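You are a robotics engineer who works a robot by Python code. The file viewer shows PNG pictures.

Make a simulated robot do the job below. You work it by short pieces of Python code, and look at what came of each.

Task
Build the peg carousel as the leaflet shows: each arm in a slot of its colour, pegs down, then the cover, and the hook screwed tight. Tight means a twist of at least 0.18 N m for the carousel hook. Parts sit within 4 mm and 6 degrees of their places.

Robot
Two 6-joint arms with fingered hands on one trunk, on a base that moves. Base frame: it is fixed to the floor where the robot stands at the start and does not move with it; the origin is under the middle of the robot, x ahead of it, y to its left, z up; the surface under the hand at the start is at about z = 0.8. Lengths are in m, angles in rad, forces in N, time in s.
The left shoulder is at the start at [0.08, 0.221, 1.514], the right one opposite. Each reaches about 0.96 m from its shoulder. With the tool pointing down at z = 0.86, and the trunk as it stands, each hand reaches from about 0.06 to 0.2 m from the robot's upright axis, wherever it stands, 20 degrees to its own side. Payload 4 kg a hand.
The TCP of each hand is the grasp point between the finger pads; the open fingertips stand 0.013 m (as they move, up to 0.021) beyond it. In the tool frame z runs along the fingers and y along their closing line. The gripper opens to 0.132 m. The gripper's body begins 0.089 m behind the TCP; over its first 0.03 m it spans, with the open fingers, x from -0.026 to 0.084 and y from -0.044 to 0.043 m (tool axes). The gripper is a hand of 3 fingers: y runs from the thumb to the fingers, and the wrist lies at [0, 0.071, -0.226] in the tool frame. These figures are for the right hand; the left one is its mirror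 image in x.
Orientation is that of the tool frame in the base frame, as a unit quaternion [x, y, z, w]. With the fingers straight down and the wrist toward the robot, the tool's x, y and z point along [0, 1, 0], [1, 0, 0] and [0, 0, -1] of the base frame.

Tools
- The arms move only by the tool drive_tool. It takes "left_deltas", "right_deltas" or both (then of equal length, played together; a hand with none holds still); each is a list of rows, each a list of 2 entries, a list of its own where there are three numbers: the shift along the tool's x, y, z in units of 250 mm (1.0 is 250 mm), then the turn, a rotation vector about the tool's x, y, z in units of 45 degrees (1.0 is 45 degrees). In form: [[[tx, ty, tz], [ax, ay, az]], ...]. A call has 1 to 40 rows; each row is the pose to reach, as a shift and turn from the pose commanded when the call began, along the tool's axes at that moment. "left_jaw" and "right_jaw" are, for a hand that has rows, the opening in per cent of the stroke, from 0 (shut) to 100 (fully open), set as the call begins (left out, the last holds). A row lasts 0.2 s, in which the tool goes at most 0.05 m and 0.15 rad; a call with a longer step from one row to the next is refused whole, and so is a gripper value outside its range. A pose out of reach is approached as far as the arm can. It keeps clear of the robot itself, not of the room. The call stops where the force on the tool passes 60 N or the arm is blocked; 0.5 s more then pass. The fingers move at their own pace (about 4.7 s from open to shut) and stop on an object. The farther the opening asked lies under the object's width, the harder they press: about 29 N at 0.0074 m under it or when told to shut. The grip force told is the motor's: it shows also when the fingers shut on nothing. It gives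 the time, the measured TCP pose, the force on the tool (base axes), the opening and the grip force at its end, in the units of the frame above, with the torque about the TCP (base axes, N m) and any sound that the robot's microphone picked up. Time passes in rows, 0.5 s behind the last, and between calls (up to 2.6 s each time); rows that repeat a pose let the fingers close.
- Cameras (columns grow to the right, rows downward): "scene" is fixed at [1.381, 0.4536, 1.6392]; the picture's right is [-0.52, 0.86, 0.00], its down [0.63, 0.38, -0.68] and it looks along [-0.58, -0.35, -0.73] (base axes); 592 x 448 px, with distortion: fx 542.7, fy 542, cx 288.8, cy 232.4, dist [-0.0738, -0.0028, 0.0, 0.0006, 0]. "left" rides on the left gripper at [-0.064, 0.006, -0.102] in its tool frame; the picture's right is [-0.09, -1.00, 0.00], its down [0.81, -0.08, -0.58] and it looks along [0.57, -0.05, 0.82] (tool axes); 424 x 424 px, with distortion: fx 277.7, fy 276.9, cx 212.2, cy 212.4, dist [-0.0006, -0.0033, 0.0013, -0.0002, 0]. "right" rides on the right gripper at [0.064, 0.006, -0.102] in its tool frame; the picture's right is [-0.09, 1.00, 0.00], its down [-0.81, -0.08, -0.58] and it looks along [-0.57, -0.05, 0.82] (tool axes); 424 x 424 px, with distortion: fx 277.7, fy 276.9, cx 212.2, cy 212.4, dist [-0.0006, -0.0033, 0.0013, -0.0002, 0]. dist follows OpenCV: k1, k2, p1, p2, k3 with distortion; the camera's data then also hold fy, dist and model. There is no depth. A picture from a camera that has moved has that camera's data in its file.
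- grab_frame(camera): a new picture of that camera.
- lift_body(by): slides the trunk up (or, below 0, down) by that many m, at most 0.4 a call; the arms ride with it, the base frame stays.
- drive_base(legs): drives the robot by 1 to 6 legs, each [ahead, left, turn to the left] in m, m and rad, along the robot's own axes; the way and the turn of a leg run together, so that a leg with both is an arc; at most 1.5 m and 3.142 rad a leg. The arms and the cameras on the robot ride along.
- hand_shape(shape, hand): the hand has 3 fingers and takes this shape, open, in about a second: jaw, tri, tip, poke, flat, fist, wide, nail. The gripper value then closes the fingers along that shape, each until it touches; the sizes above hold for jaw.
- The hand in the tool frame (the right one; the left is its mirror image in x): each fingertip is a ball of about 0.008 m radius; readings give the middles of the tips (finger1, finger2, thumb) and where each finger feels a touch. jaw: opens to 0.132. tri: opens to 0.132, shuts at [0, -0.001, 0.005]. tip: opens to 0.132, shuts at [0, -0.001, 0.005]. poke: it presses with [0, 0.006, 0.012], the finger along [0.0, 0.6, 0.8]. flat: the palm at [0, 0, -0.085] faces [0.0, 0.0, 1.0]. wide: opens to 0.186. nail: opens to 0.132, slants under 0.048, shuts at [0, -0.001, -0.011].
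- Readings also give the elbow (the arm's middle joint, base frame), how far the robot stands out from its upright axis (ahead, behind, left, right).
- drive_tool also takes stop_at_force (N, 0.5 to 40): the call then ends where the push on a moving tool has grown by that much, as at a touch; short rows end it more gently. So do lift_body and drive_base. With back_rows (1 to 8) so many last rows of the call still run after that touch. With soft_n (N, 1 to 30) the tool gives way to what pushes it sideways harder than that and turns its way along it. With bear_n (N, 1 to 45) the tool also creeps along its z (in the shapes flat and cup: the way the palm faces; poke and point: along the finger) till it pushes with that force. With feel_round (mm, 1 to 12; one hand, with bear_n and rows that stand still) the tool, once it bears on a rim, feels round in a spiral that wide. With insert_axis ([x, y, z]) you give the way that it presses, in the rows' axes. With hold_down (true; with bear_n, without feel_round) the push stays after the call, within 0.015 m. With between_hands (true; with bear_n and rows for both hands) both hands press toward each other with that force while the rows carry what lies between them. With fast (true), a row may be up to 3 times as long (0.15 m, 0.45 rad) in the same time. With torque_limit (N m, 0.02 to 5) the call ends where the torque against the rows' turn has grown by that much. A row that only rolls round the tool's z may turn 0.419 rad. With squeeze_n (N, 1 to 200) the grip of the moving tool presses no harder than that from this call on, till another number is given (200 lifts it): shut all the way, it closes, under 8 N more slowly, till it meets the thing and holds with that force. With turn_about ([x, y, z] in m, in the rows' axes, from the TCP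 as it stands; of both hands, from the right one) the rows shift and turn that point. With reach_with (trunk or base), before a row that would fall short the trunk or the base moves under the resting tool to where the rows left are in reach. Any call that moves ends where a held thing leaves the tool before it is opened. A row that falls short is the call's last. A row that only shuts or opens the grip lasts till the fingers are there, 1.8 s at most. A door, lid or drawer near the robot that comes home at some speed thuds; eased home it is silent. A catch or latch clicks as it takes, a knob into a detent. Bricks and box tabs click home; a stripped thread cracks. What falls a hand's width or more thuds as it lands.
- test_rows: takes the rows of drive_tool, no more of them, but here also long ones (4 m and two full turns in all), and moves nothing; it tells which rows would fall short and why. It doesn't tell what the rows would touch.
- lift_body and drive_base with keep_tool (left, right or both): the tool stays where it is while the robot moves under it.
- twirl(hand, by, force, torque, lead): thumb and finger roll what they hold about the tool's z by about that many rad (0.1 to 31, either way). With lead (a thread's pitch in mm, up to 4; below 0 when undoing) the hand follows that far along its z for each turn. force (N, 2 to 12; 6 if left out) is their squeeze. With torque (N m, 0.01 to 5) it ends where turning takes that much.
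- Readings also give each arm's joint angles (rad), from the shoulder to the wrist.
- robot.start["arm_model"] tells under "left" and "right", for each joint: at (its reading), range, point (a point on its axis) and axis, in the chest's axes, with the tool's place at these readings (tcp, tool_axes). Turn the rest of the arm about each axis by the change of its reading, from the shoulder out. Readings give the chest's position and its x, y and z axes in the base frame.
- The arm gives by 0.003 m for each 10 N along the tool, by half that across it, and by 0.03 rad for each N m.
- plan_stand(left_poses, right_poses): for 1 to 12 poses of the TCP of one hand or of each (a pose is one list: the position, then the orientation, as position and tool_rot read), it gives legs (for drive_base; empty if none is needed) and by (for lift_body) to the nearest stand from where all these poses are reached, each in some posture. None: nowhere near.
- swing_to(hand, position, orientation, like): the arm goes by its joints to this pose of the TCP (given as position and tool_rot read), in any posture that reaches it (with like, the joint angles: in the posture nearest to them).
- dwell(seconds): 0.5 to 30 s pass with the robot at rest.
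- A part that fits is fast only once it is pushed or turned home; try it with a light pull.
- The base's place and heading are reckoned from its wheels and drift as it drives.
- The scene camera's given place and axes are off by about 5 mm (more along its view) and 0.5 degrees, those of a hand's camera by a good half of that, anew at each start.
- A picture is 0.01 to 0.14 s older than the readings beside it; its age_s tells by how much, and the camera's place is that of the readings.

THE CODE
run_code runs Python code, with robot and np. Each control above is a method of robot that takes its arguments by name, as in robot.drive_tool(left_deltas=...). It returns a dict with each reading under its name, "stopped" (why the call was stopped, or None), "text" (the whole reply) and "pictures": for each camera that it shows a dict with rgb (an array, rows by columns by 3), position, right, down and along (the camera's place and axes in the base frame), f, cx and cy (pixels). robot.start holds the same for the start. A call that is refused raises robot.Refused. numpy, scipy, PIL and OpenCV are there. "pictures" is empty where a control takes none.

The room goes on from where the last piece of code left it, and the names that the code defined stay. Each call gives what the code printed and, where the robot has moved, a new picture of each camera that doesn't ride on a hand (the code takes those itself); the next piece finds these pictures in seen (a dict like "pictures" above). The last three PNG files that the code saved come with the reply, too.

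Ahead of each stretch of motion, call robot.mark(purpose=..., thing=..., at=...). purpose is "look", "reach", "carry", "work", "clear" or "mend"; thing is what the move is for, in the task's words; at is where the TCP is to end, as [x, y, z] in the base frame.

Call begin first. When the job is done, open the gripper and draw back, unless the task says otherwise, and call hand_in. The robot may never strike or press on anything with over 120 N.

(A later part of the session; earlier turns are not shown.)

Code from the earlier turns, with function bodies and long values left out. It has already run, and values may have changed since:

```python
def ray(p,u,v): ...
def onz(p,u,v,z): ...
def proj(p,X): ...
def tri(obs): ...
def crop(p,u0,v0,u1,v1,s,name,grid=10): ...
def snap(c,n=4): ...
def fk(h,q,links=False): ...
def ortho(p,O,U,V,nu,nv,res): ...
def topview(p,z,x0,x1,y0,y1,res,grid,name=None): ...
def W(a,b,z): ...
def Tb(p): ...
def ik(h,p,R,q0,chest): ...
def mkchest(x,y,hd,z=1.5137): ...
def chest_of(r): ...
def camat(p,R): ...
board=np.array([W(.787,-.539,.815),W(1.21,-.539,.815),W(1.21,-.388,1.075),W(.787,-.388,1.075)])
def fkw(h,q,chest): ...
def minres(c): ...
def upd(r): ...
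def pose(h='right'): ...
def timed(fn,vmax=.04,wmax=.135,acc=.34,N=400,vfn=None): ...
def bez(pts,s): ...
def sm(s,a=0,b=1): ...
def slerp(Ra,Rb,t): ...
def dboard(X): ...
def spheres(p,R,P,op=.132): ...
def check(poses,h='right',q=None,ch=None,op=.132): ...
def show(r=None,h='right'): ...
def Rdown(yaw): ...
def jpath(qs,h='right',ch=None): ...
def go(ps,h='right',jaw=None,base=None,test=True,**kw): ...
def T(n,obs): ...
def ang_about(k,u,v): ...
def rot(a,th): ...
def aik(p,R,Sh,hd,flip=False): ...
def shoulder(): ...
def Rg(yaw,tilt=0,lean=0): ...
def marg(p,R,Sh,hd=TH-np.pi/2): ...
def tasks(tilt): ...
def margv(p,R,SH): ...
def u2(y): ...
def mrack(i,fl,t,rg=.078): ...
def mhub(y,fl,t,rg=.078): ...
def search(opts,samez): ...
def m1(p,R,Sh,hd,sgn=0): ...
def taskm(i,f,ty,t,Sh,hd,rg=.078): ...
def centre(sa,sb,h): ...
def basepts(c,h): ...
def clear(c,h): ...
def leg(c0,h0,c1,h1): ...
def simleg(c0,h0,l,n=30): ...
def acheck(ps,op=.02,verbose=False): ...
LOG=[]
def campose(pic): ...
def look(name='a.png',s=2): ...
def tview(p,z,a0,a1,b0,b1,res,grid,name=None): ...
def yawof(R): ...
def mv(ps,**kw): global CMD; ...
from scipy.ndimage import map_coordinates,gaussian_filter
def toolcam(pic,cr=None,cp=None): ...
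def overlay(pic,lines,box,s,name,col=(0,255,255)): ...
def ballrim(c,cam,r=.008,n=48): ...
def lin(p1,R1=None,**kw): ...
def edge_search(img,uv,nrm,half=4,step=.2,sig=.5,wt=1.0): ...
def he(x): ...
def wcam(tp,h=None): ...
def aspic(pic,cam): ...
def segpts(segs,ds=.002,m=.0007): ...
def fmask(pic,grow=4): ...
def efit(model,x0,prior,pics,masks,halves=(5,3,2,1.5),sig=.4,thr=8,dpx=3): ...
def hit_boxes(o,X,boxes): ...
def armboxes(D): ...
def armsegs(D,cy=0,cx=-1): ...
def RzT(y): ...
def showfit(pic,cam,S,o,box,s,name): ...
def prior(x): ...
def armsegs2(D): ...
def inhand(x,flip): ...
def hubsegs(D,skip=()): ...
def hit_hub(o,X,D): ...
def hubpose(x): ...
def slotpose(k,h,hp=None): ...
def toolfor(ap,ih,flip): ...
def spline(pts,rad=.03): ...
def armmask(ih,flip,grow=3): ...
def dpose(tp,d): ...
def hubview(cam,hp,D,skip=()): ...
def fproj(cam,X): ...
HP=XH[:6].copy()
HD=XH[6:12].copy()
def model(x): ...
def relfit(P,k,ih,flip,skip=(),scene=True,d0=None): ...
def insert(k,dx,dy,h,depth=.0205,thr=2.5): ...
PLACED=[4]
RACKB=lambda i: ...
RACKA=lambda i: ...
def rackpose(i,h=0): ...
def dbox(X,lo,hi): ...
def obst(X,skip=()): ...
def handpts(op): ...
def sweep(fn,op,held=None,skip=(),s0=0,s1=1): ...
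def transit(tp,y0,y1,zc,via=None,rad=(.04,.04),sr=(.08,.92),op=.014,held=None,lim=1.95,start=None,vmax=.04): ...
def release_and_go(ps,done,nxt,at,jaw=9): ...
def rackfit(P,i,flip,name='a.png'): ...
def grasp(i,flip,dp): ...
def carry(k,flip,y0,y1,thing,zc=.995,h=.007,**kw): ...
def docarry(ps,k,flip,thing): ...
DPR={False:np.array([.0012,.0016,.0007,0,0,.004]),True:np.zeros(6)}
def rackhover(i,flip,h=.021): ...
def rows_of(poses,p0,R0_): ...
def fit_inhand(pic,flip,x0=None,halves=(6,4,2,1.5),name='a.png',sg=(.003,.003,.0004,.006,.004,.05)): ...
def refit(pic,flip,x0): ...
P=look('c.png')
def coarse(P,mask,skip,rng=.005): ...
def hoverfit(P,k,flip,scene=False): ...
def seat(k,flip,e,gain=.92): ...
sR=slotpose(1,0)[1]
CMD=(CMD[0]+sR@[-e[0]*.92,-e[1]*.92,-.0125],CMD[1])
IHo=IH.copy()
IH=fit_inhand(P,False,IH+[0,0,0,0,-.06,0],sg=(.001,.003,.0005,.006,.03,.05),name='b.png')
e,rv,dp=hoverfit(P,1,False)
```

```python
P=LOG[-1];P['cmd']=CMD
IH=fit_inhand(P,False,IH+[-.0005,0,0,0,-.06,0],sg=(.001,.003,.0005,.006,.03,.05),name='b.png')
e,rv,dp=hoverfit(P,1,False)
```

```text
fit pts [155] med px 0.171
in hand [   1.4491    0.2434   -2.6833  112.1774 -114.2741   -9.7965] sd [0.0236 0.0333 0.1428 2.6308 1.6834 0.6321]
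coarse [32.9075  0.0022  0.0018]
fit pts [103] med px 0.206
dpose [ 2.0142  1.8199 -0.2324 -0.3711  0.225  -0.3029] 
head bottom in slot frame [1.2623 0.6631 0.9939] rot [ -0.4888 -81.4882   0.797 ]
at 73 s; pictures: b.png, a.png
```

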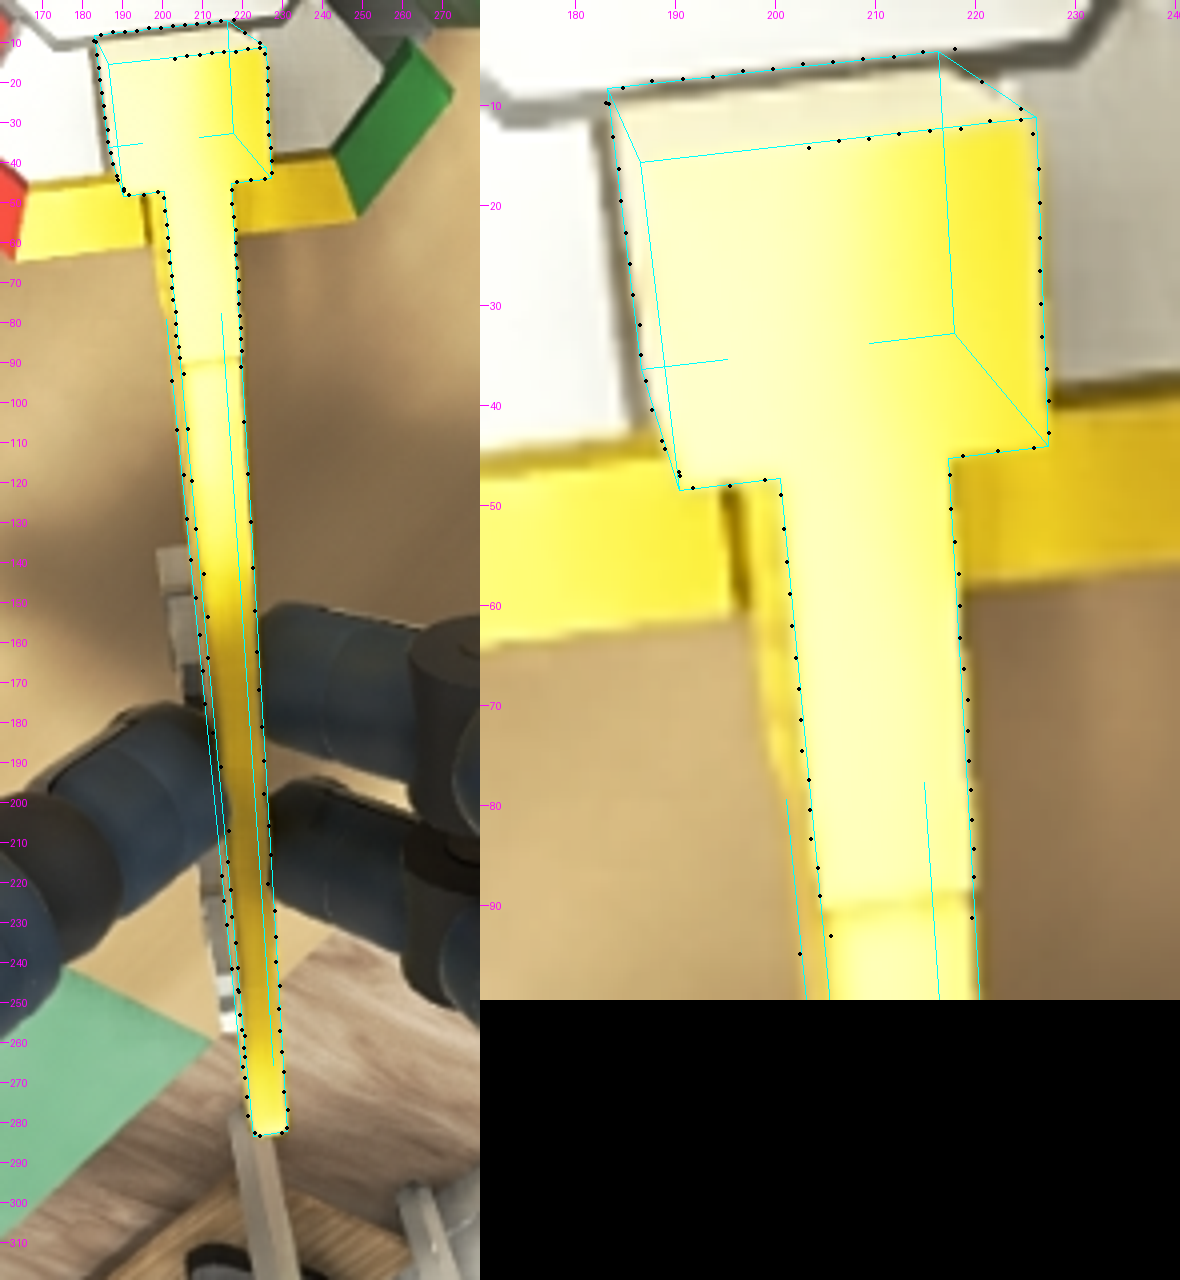

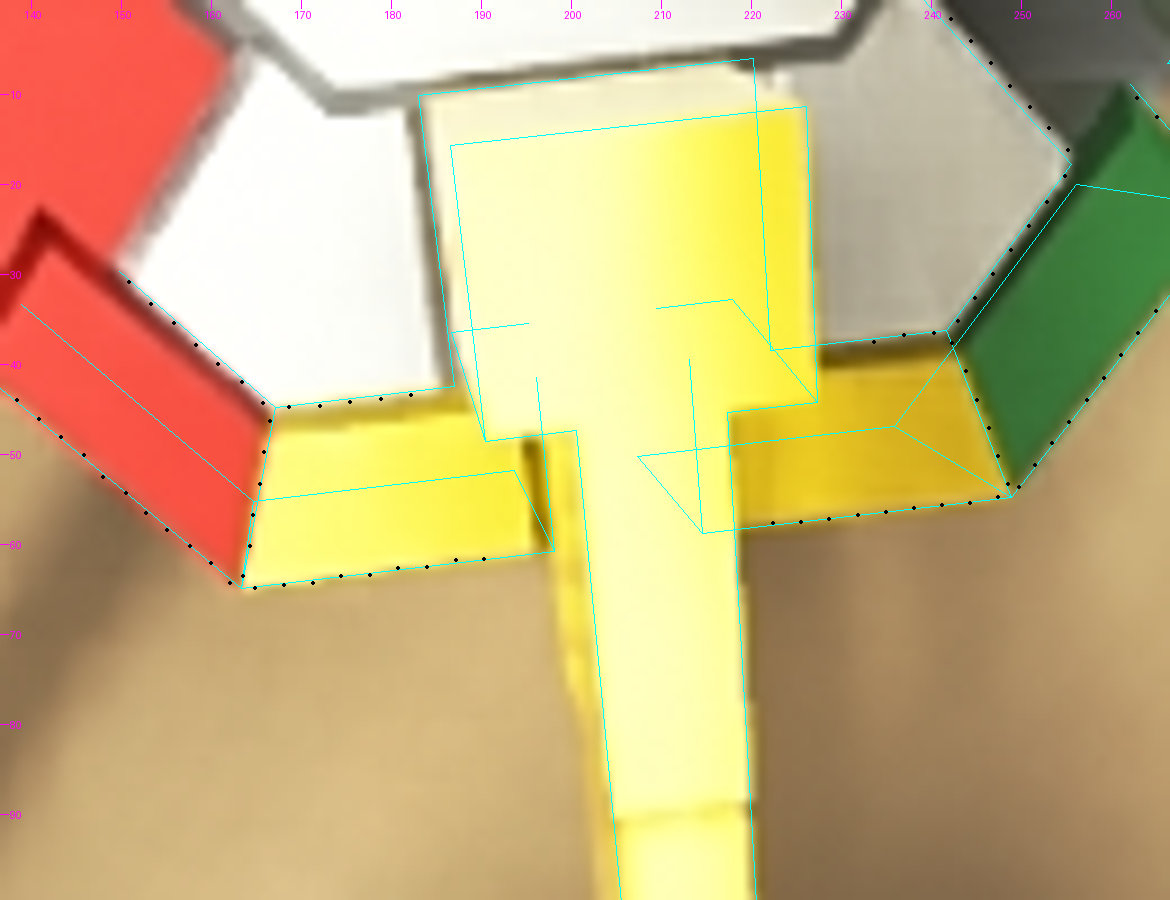

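```python
p1=CMD[0]+sR@[-.0012,-.0004,.0055]
robot.mark(purpose='mend',thing='yellow arm',at=p1.tolist())
r=mv(lin(p1,vmax=.008))
P=look(None)
IH=fit_inhand(P,False,(IH+IHo)/2,sg=(.001,.003,.0005,.006,.04,.05),name='b.png')
e,rv,dp=hoverfit(P,1,False)
```

```text
t 74.4 stop None | tab [ 1.1245 -0.1008  0.9181] yaw -134.76 z [-0.056  0.105 -0.993] F [-0.6, -1.1, 0.1] T [0.0, 0.02, 0.03] open 0.003 grip 19.7
# 16 read-cmd [-1.6426  1.6489  2.308 ] [-2.2665  0.8685 -4.1692] | cam-cmd [-2.0747  2.2428  1.6061] [-2.9119  4.1899 -7.4448]
fit pts [147] med px 0.187
in hand [  2.3069   0.1702  -2.7414 106.1531 -63.5304  -8.6615] sd [0.028  0.0348 0.1629 2.8562 2.1879 0.6682]
coarse [31.524   0.0018  0.0002]
fit pts [102] med px 0.21
dpose [ 1.7949  0.3754 -1.0225 -0.1699  0.3573 -2.4452] 
head bottom in slot frame [1.2595 1.1394 2.3231] rot [ -6.425  -30.7009   1.3026]
at 74 s; pictures: scene, b.png, a.png
```

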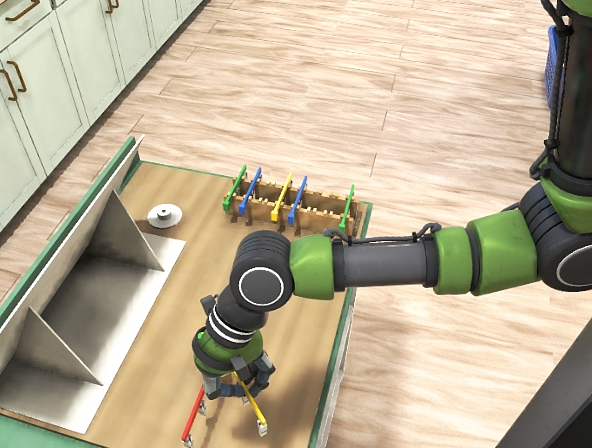

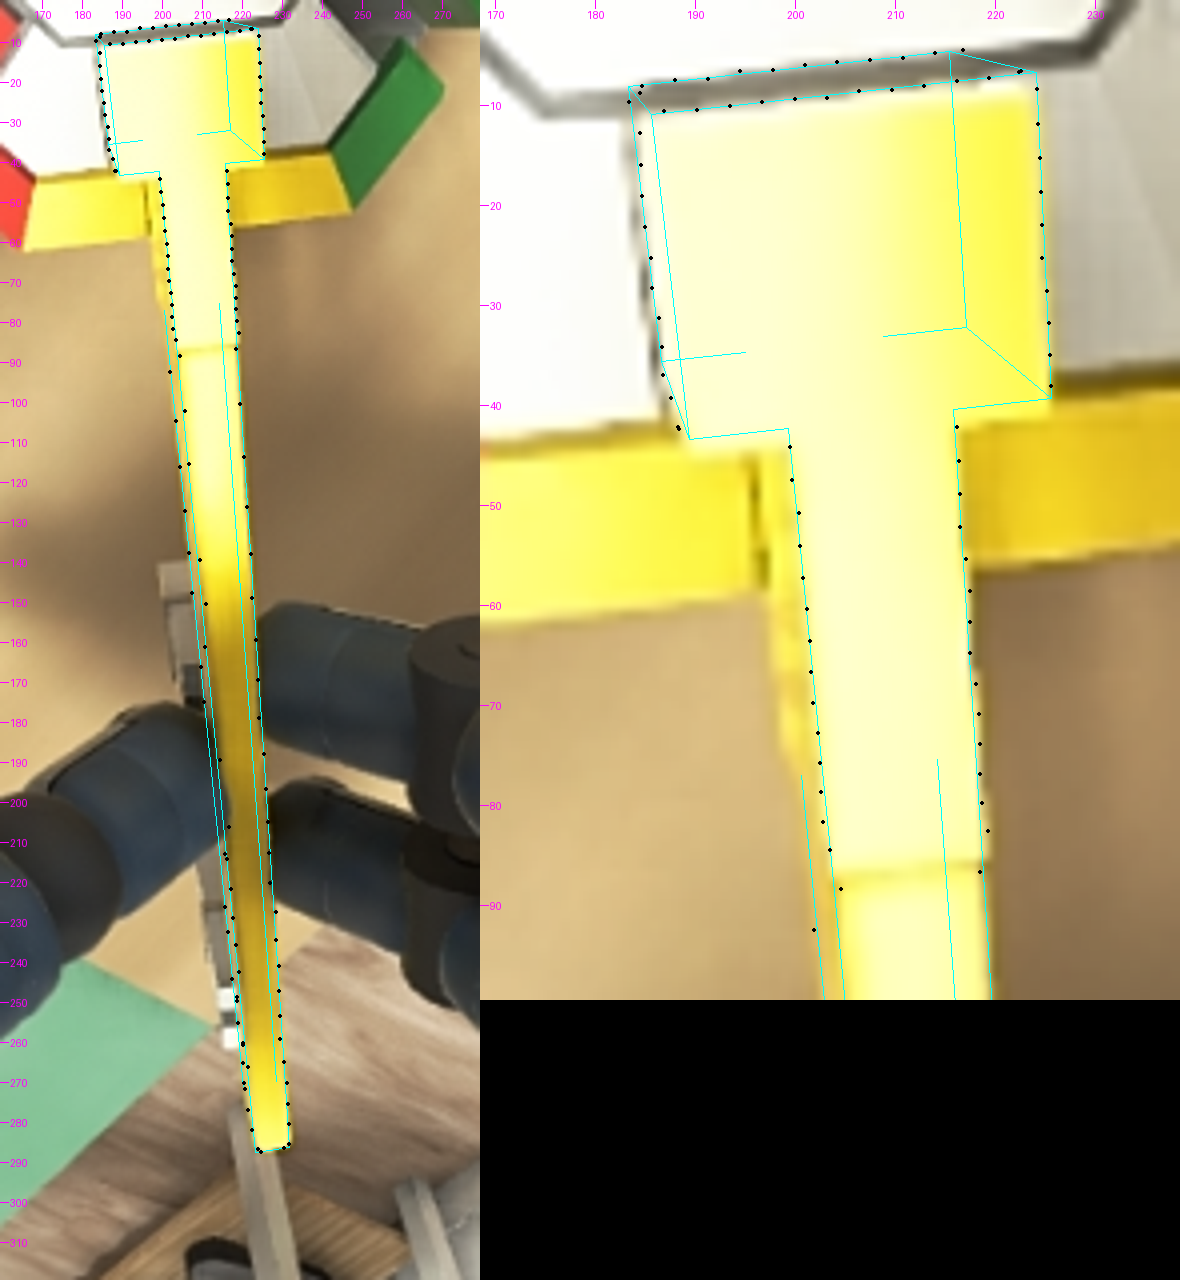

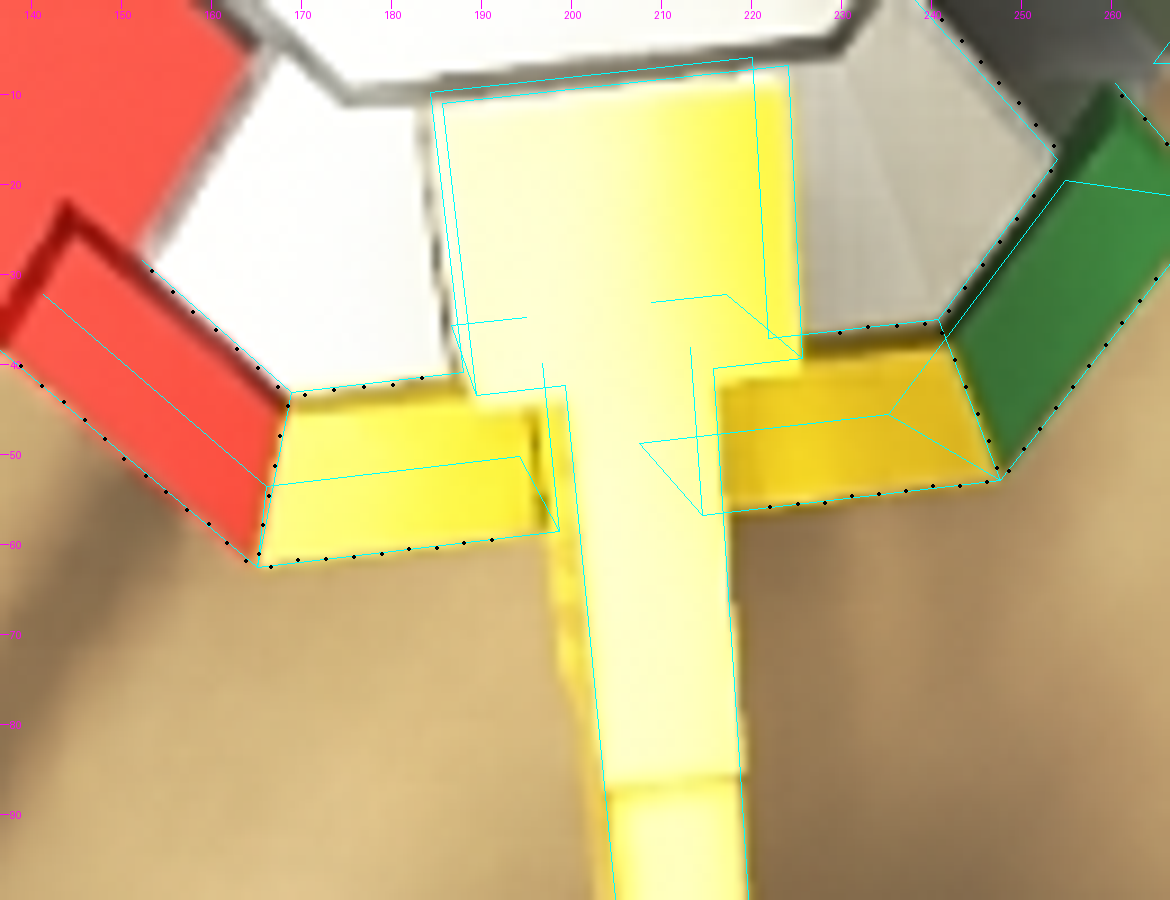

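```python
IH=np.array([.0018,.0002,-.002,.112,-.045,-.0087])
def insert(k,dx,dy,h,depth=.0208,thr=3.0):
    global CMD
    sR=slotpose(k,0)[1];p0,Ra=CMD;zr=pose()[0][2]
    zs=([h*.3,h*.6] if h>.002 else [0])+[h-.0003,h+.0008,h+.002,h+.004,h+.007,h+.011,h+.015,h+depth-.003,h+depth-.0012,h+depth]
    ps=[(p0+sR@[dx,dy,-z],Ra) for z in zs]
    r=mv(ps,stop_at_force=thr);print(r.get('right_touch'),'F slot',sR.T@r['right_force'])
    if r['stopped']: CMD=(p0+sR@[dx,dy,pose()[0][2]-zr-.0008],Ra)
    return r
robot.mark(purpose='carry',thing='yellow arm',at=toolfor(slotpose(1,0),IH,False)[0].tolist())
r=seat(1,False,np.array([.0009,.0009,.0008]),gain=1);P=LOG[-1]
```

```text
t 76.8 stop None | tab [ 1.1233 -0.0988  0.897 ] yaw -134.76 z [-0.056  0.105 -0.993] F [0.3, 0.9, -1.4] T [-0.02, 0.01, -0.02] open 0.003 grip 20.4
[[0.0123, 0.0025, 0.0038], [-0.0118, 0.003, 0.0038], [0.0006, -0.0029, 0.0043]] F slot [-0.9291 -0.1766 -1.402 ]
# 17 read-cmd [-2.8794  2.3582  2.8064] [-2.2665  0.8685 -4.1692] | cam-cmd [-2.5161  1.3689  1.5863] [-5.7053  4.7505 -7.7392]
coarse [32.5402  0.0014  0.0002]
fit pts [119] med px 0.161
dpose [ 1.0951  0.2111  0.8026 -0.151   0.3221 -2.2585] 
head bottom in slot frame [  0.0897  -0.2332 -19.3969] rot [ -0.6631 -12.1759  -0.0645]
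at 77 s; pictures: scene, c.png, a.png
```

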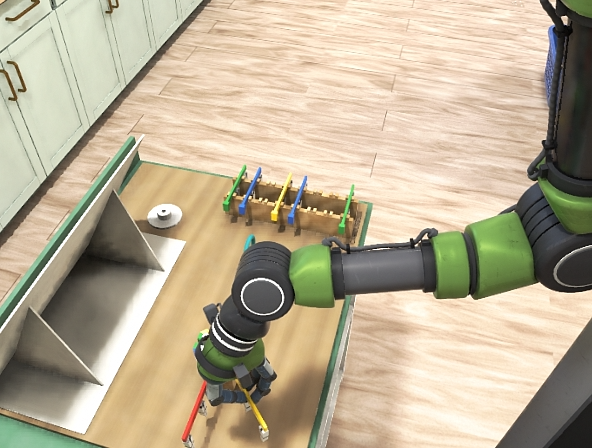

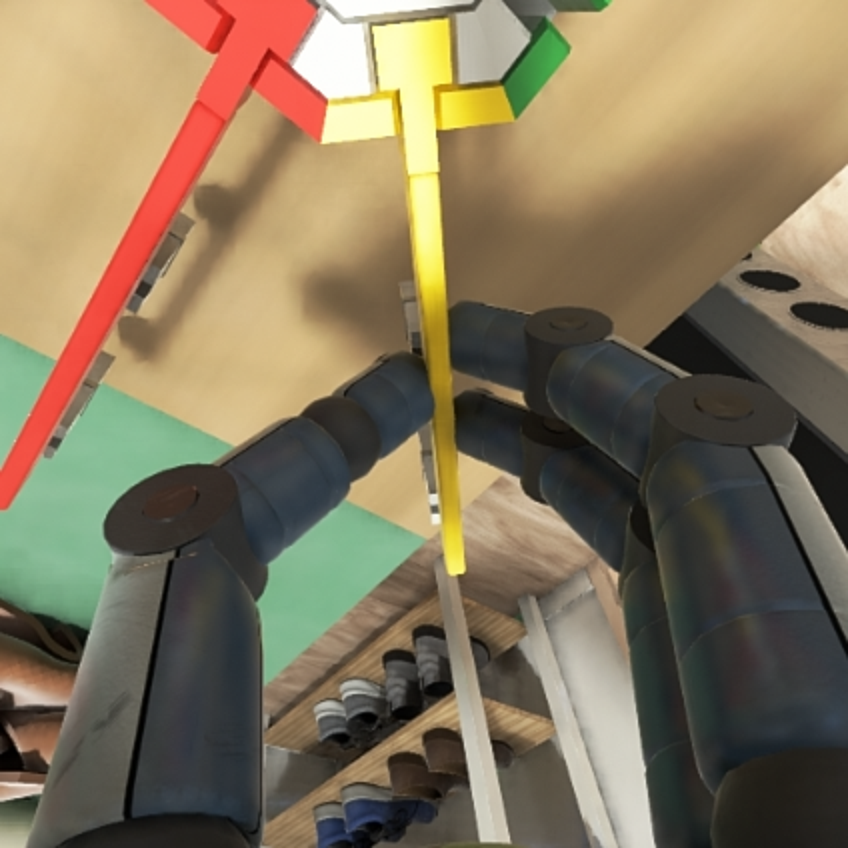

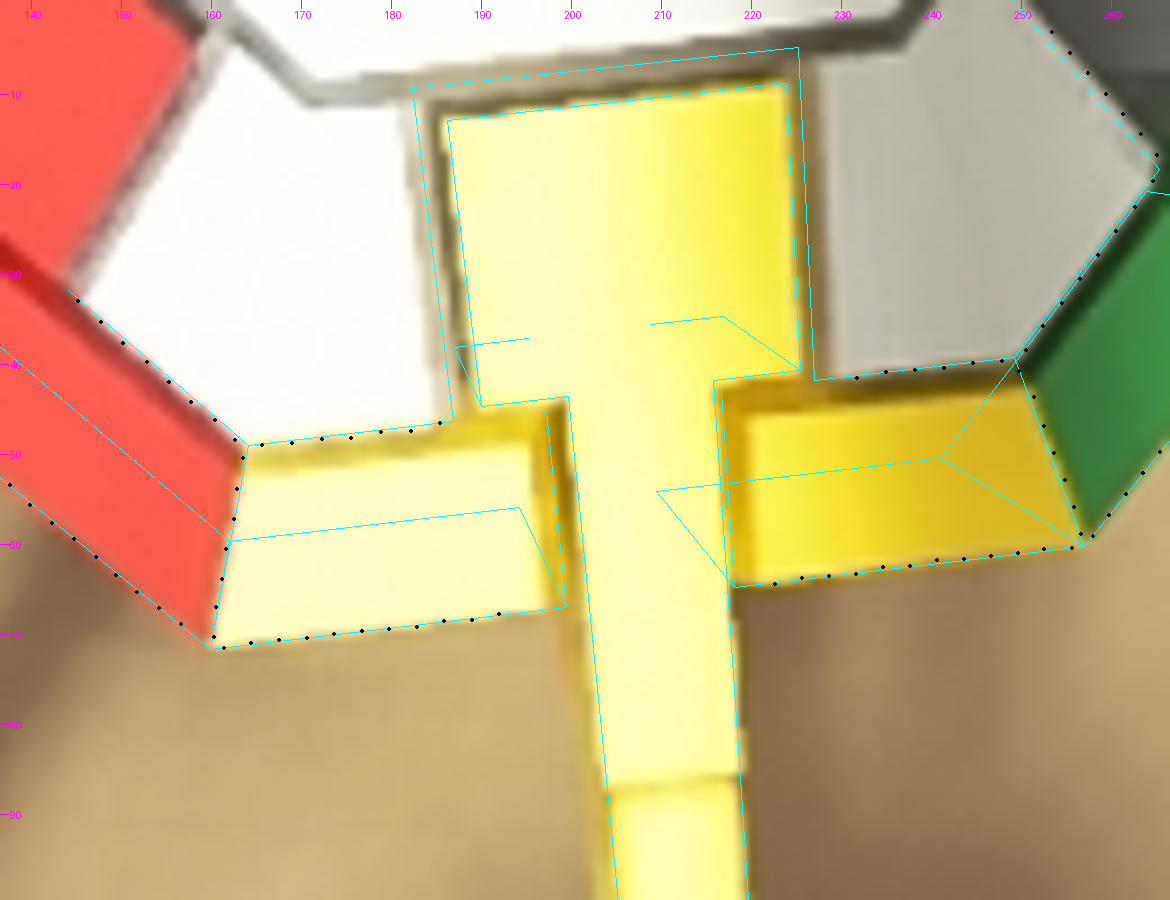

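```python
PLACED.append(1)
ps=transit(rackhover(3,True),-135,-180,.97)
r=release_and_go(ps,'yellow arm','yellow arm',rackhover(3,True,0)[0]);print(r['right_joint angles'],r['chest position'])
P=look(None);dp=rackfit(P,3,True)
```

```text
lean max 0.0 end need [0. 0.] {'n': 18, 'board': 0.171, 'margin': 0.2, 'D': 0.631, 'dq': 0.16, 'q': array([ 1.66,  0.18,  0.  ,  1.22,  0.6 , -1.06,  2.  ])} {'slot1': (0.0016, 0.01), 'rack3': (0.0126, 1.0), 'rack4': (0.0156, 1.0)}
t 78.0 stop None | tab [ 1.1254 -0.0985  0.8949] yaw -134.76 z [-0.056  0.105 -0.993] F [-0.8, -0.4, -0.1] T [0.02, 0.0, -0.02] open 0.0114 grip 0.1
t 82.6 stop None | tab [ 0.6701 -0.1697  0.8971] yaw 179.42 z [-0.001  0.036 -0.999] F [-0.2, 0.0, -0.7] T [0.0, 0.01, 0.0] open 0.0106 grip 0.0
[1.674, 0.183, 0.0, 1.23, 0.607, -1.07, 1.99] [1.001, 0.6516, 1.5792]
# 18 read-cmd [-2.1063  2.3276  2.5002] [-1.4728  0.9562  3.6295] | cam-cmd [-3.1467  1.8358  3.3842] [-1.4237  4.102   1.6215]
fit pts [193] med px 0.159
dpose [-0.5103  0.725   0.0478  1.0095  1.1161  6.4982] sd [0.1155 0.0721 0.1767 2.7767 2.0439 0.6634]
at 83 s; pictures: scene, a.png
```

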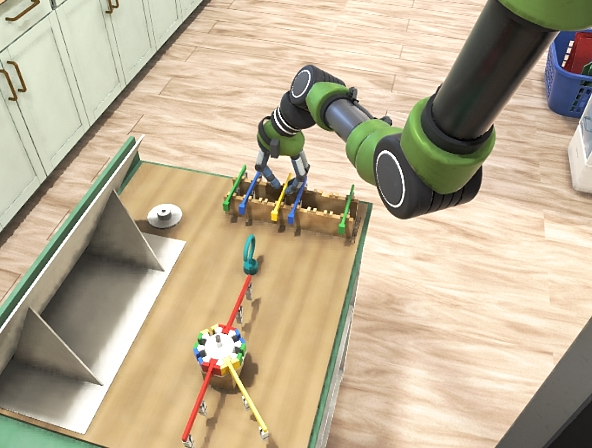

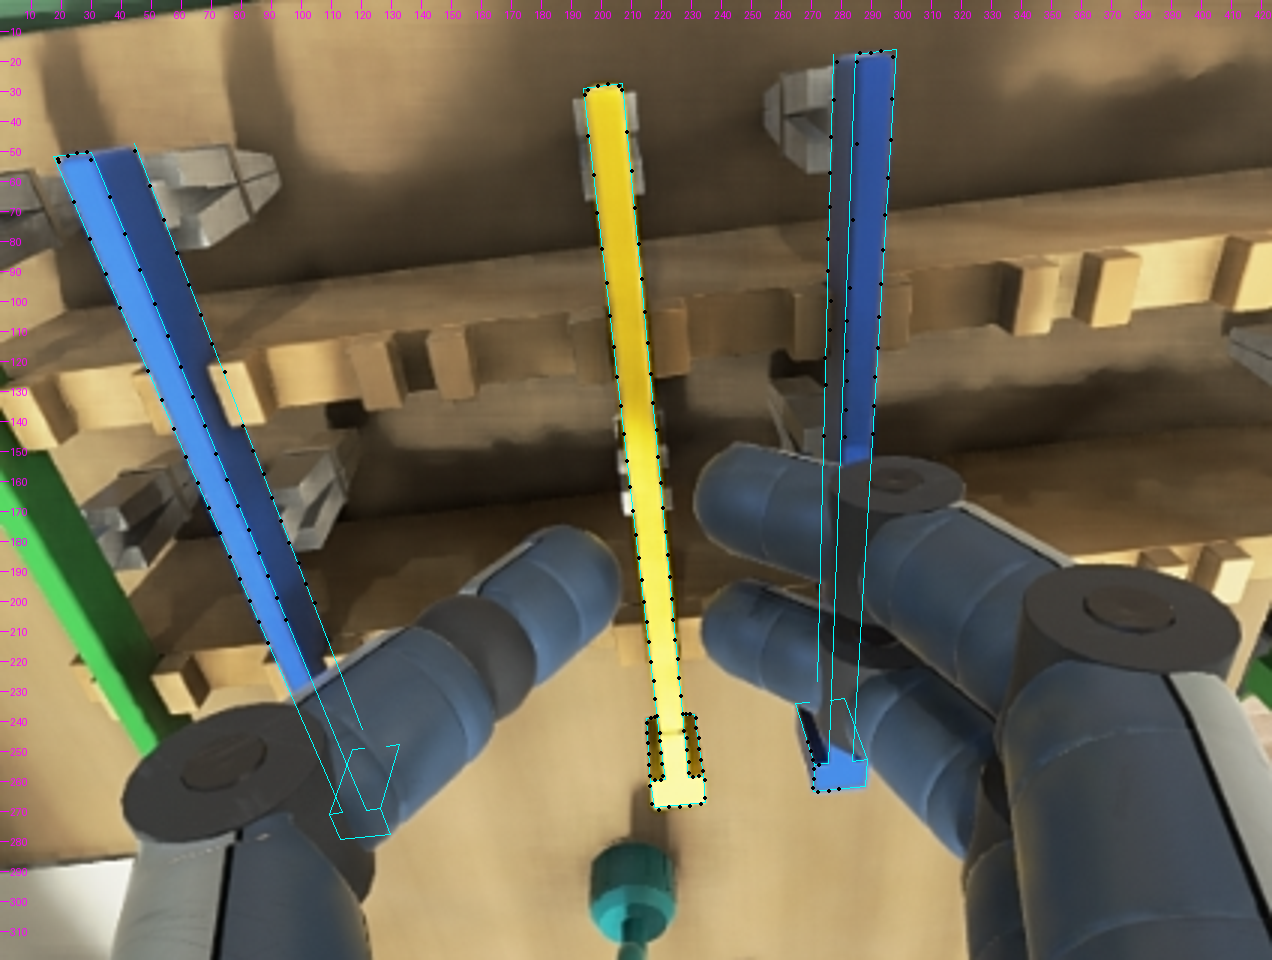

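```python
board=board+W(.016,.008,.002)
DPR[True]=np.array([-.0004,.0006,0,0,0,.005])
grasp(3,True,dp)
P=look(None);IH=fit_inhand(P,True)
ps=carry(5,True,-180,-135,'yellow arm',zc=.99)
```

```text
t 84.3 stop None | tab [ 0.6706 -0.1703  0.877 ] yaw 180.0 z [ 0.001  0.038 -0.999] F [1.1, -0.6, 0.5] T [-0.05, -0.01, -0.01] open 0.0106 grip 0.1
touch None
t 85.5 stop None | tab [ 0.6706 -0.1703  0.8768] yaw 180.0 z [-0.001  0.038 -0.999] F [0.0, 0.1, 0.8] T [0.01, 0.0, 0.01] open 0.0021 grip 20.3
[[0.0125, 0.008, 0.005], [-0.0123, 0.0082, 0.0044], [0.0004, -0.0077, 0.0023]] [[0.0115, 0.0033, 0.0039], [-0.0107, 0.0036, 0.0048], [-0.0009, -0.0021, 0.005]]
# 19 read-cmd [-2.1788  2.4058  3.2481] [-3.4675  0.8499 -0.0538] | cam-cmd [-4.438   1.117   1.7007] [-3.1574  4.901  -2.1822]
fit pts [124] med px 0.27
in hand [ -1.8461   0.6742  -2.8659 -92.1633  15.615   -8.0408] sd [0.0384 0.0369 0.2623 3.7602 3.2759 0.6524]
lean max 0.0 end need [0. 0.] {'n': 16, 'board': 0.067, 'margin': 0.2, 'D': 0.638, 'dq': 0.12, 'q': array([ 0.91, -0.07,  0.  ,  1.61,  0.53, -1.23,  2.07])} {'table': (0.0036, 0.0), 'hub': (0.0069, 1.0), 'bolt': (0.0198, 0.95), 'slot4': (0.0162, 1.0), 'rack4': (0.0024, 0.0)}
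at 86 s; pictures: scene, a.png
```

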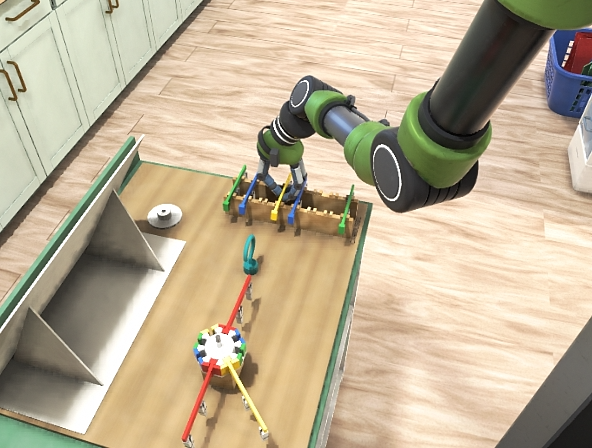

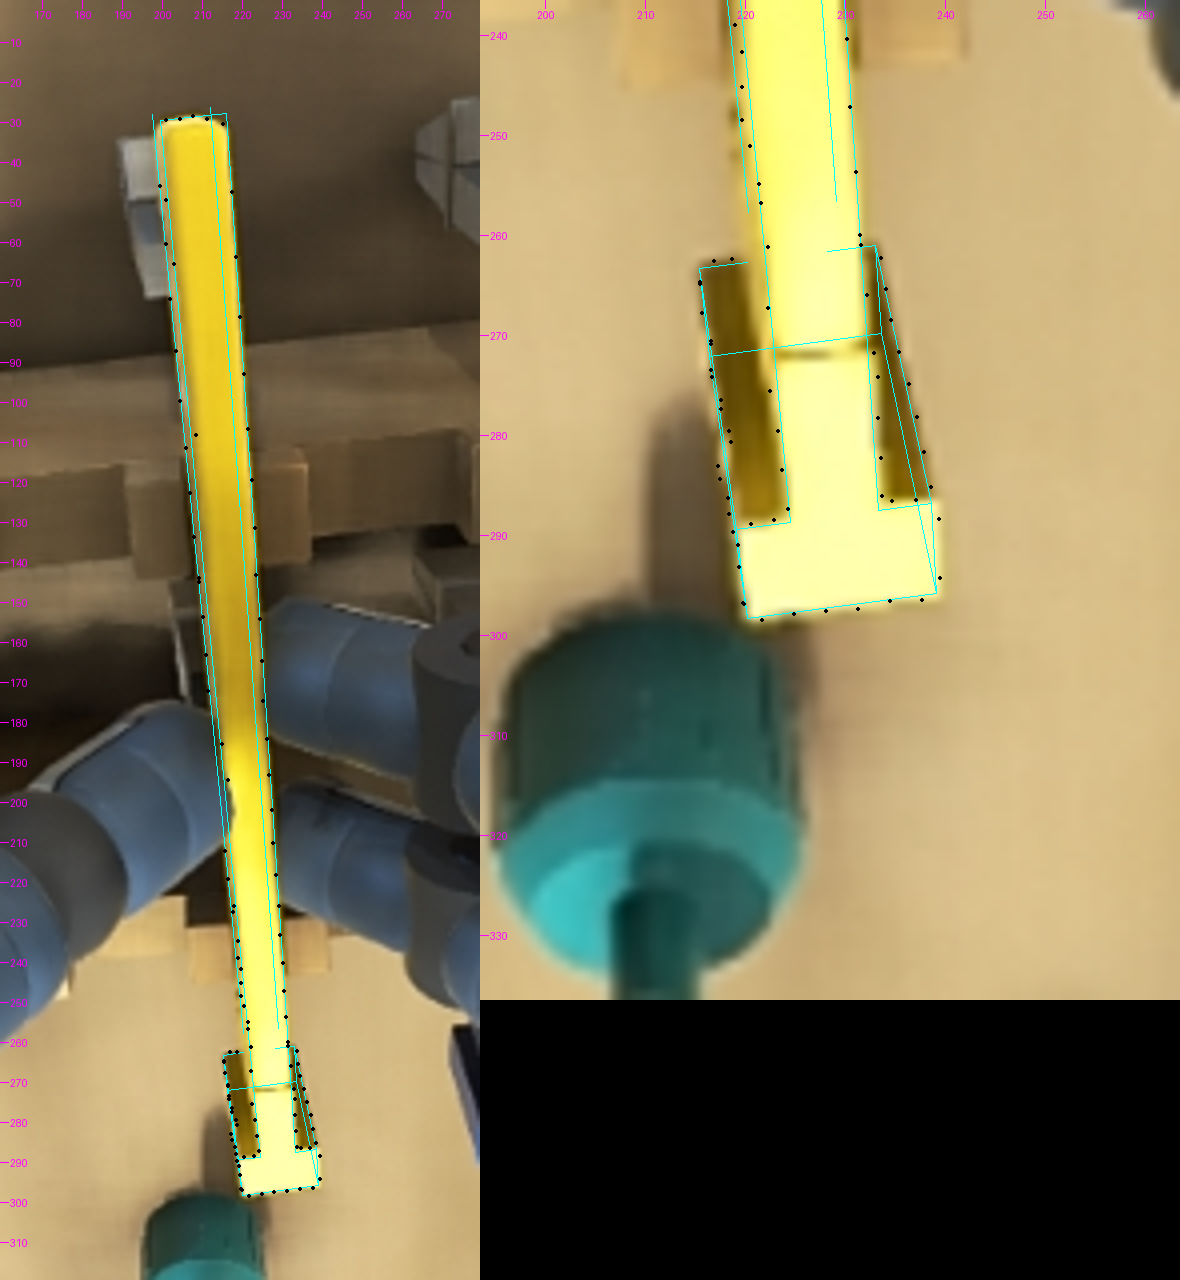

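```python
r=docarry(ps,5,True,'yellow arm')
P=look('c.png');IH=refit(P,True,IH);e,rv,dp=hoverfit(P,5,True,scene=True)
```

```text
t 89.2 stop None | tab [ 0.9964 -0.2283  0.9235] yaw -134.85 z [-0.054  0.079 -0.995] F [-0.7, -0.2, -0.3] T [-0.03, -0.03, 0.0] open 0.0017 grip 19.5
[0.923, -0.082, 0.0, 1.628, 0.538, -1.243, 2.058] [1.0027, 0.6526, 1.5802] [[0.0123, 0.0031, 0.0047], [-0.0105, 0.0031, 0.0053], [-0.0006, -0.0025, 0.0034]]
# 20 read-cmd [-1.0916  2.3564  2.7114] [-2.2199 -0.2004  0.8485] | cam-cmd [-1.6563  1.6949  2.6369] [-2.7319  5.1522  1.503 ]
fit pts [92] med px 0.308
refit [-0.1222 -2.9248]
coarse [32.365  0.001  0.001]
fit pts [183] med px 0.185
dpose [-0.6655 -0.2685  1.1743 -3.1119 -1.5277  0.9127] 
head bottom in slot frame [-0.6364 -0.0502  8.252 ] rot [ 3.1632 -1.275  -3.9199]
fit pts [53] med px 0.222
scene: along ray, lateral [-0.3797  0.0068] [0.2155 0.1512] ray in slot [ 0.8021  0.0465 -0.5953]
at 89 s; pictures: scene, c.png, a.png, b.png
```

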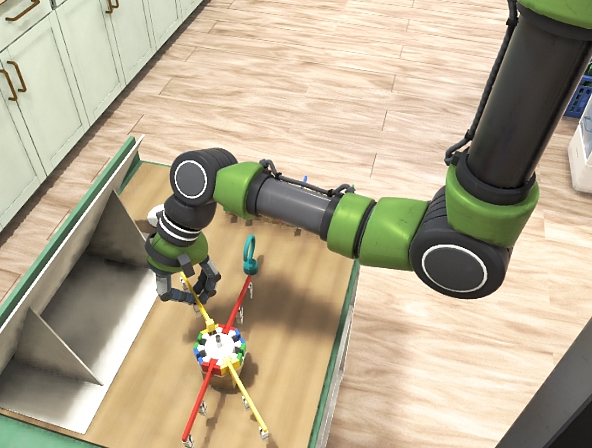

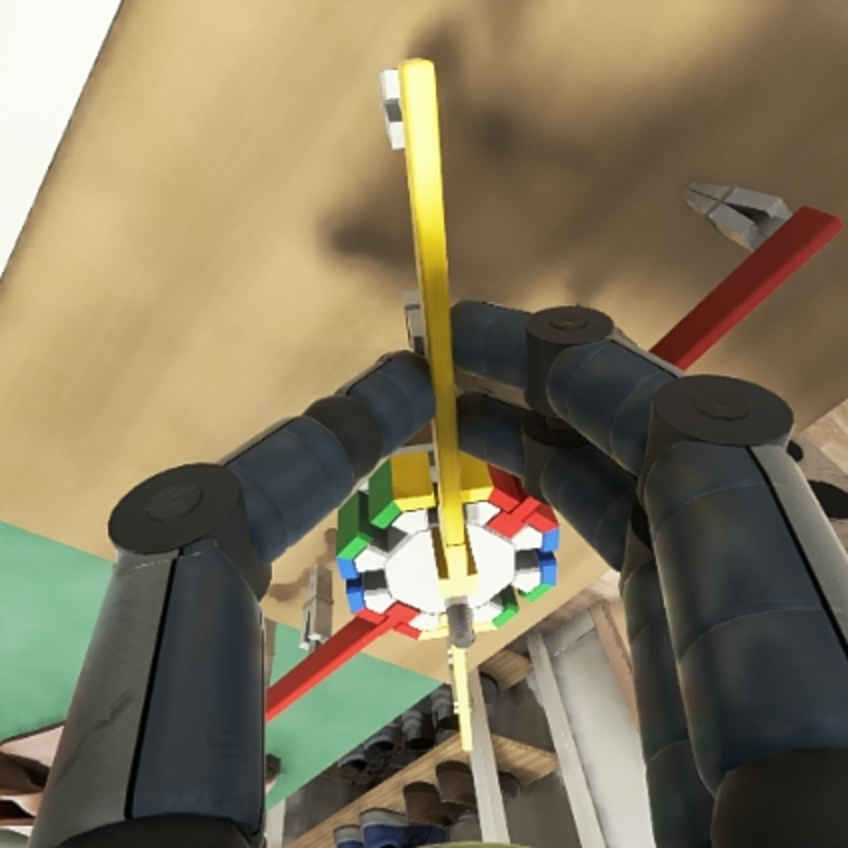

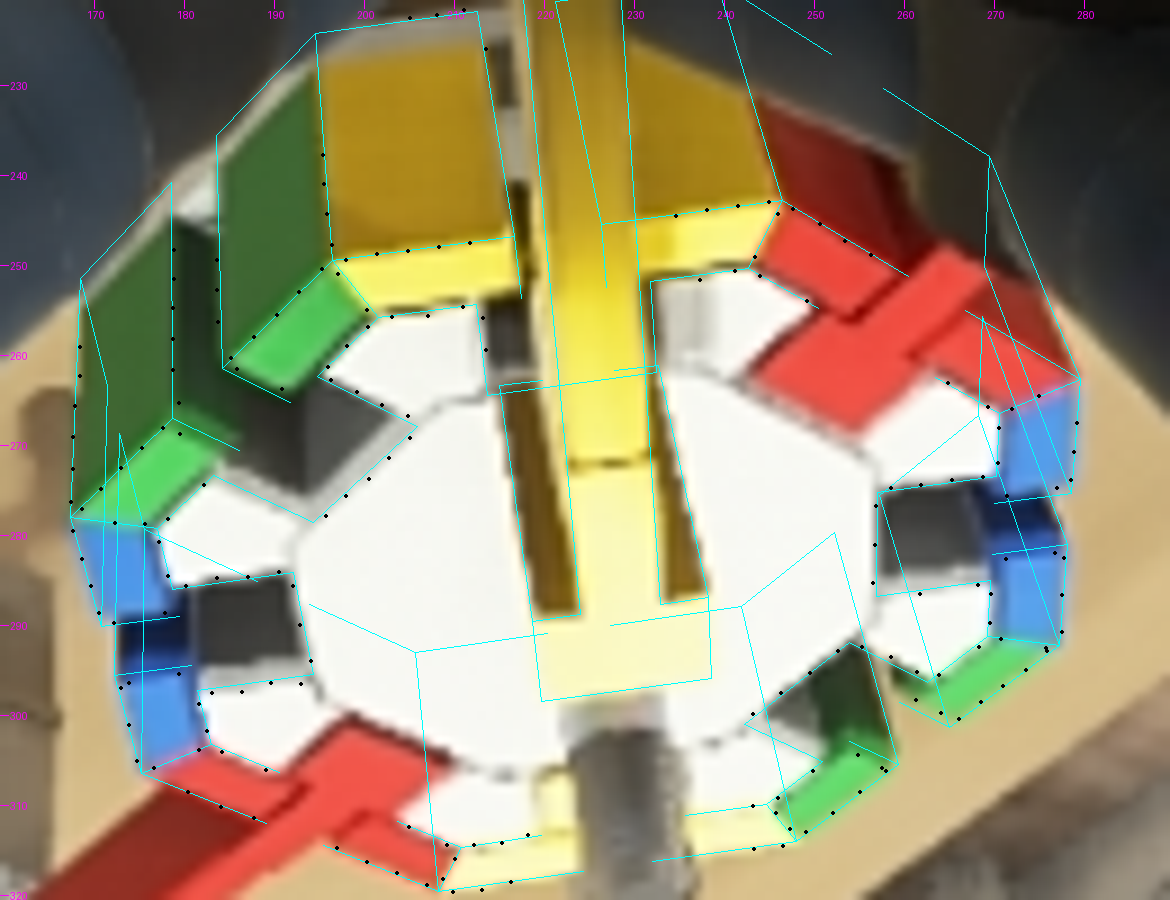

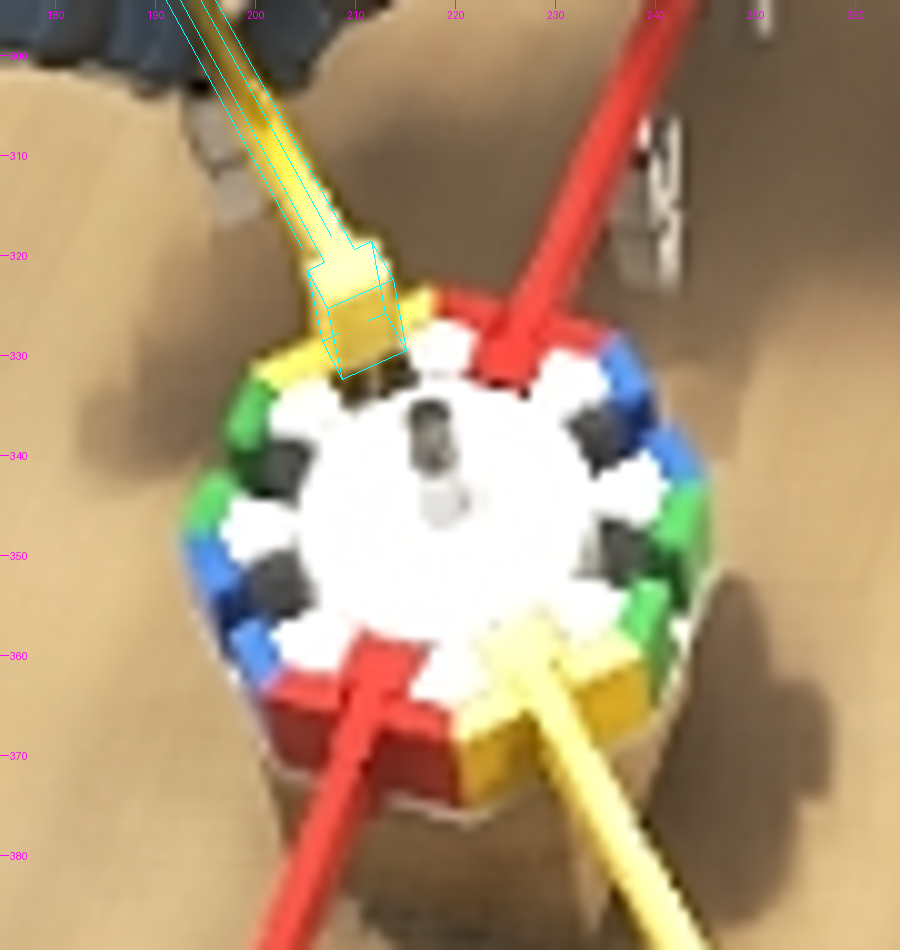

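```python
r=seat(5,True,np.array([-.0004,0,.0084]),gain=1);P=LOG[-1]
```

```text
t 92.0 stop None | tab [ 0.9982 -0.2273  0.894 ] yaw -134.85 z [-0.054  0.079 -0.995] F [0.6, 1.2, 1.3] T [0.01, -0.07, 0.03] open 0.0027 grip 19.8
[[0.0117, 0.0026, 0.0044], [-0.0112, 0.0017, 0.0048], [-0.0003, -0.003, 0.0035]] F slot [1.3432 0.0592 1.297 ]
# 21 read-cmd [0.3967 2.9679 2.4104] [-2.2199 -0.2004  0.8485] | cam-cmd [-2.6607  1.8087  3.6241] [-2.3155  3.8831  0.3202]
coarse [30.7711 -0.0002 -0.0002]
fit pts [273] med px 0.222
dpose [-0.3968  0.3045 -0.2315  0.6422 -1.0468  3.8481] 
head bottom in slot frame [  0.3422  -0.0951 -22.4043] rot [-0.5507 -0.5587 -6.8584]
at 92 s; pictures: scene, c.png, a.png
```

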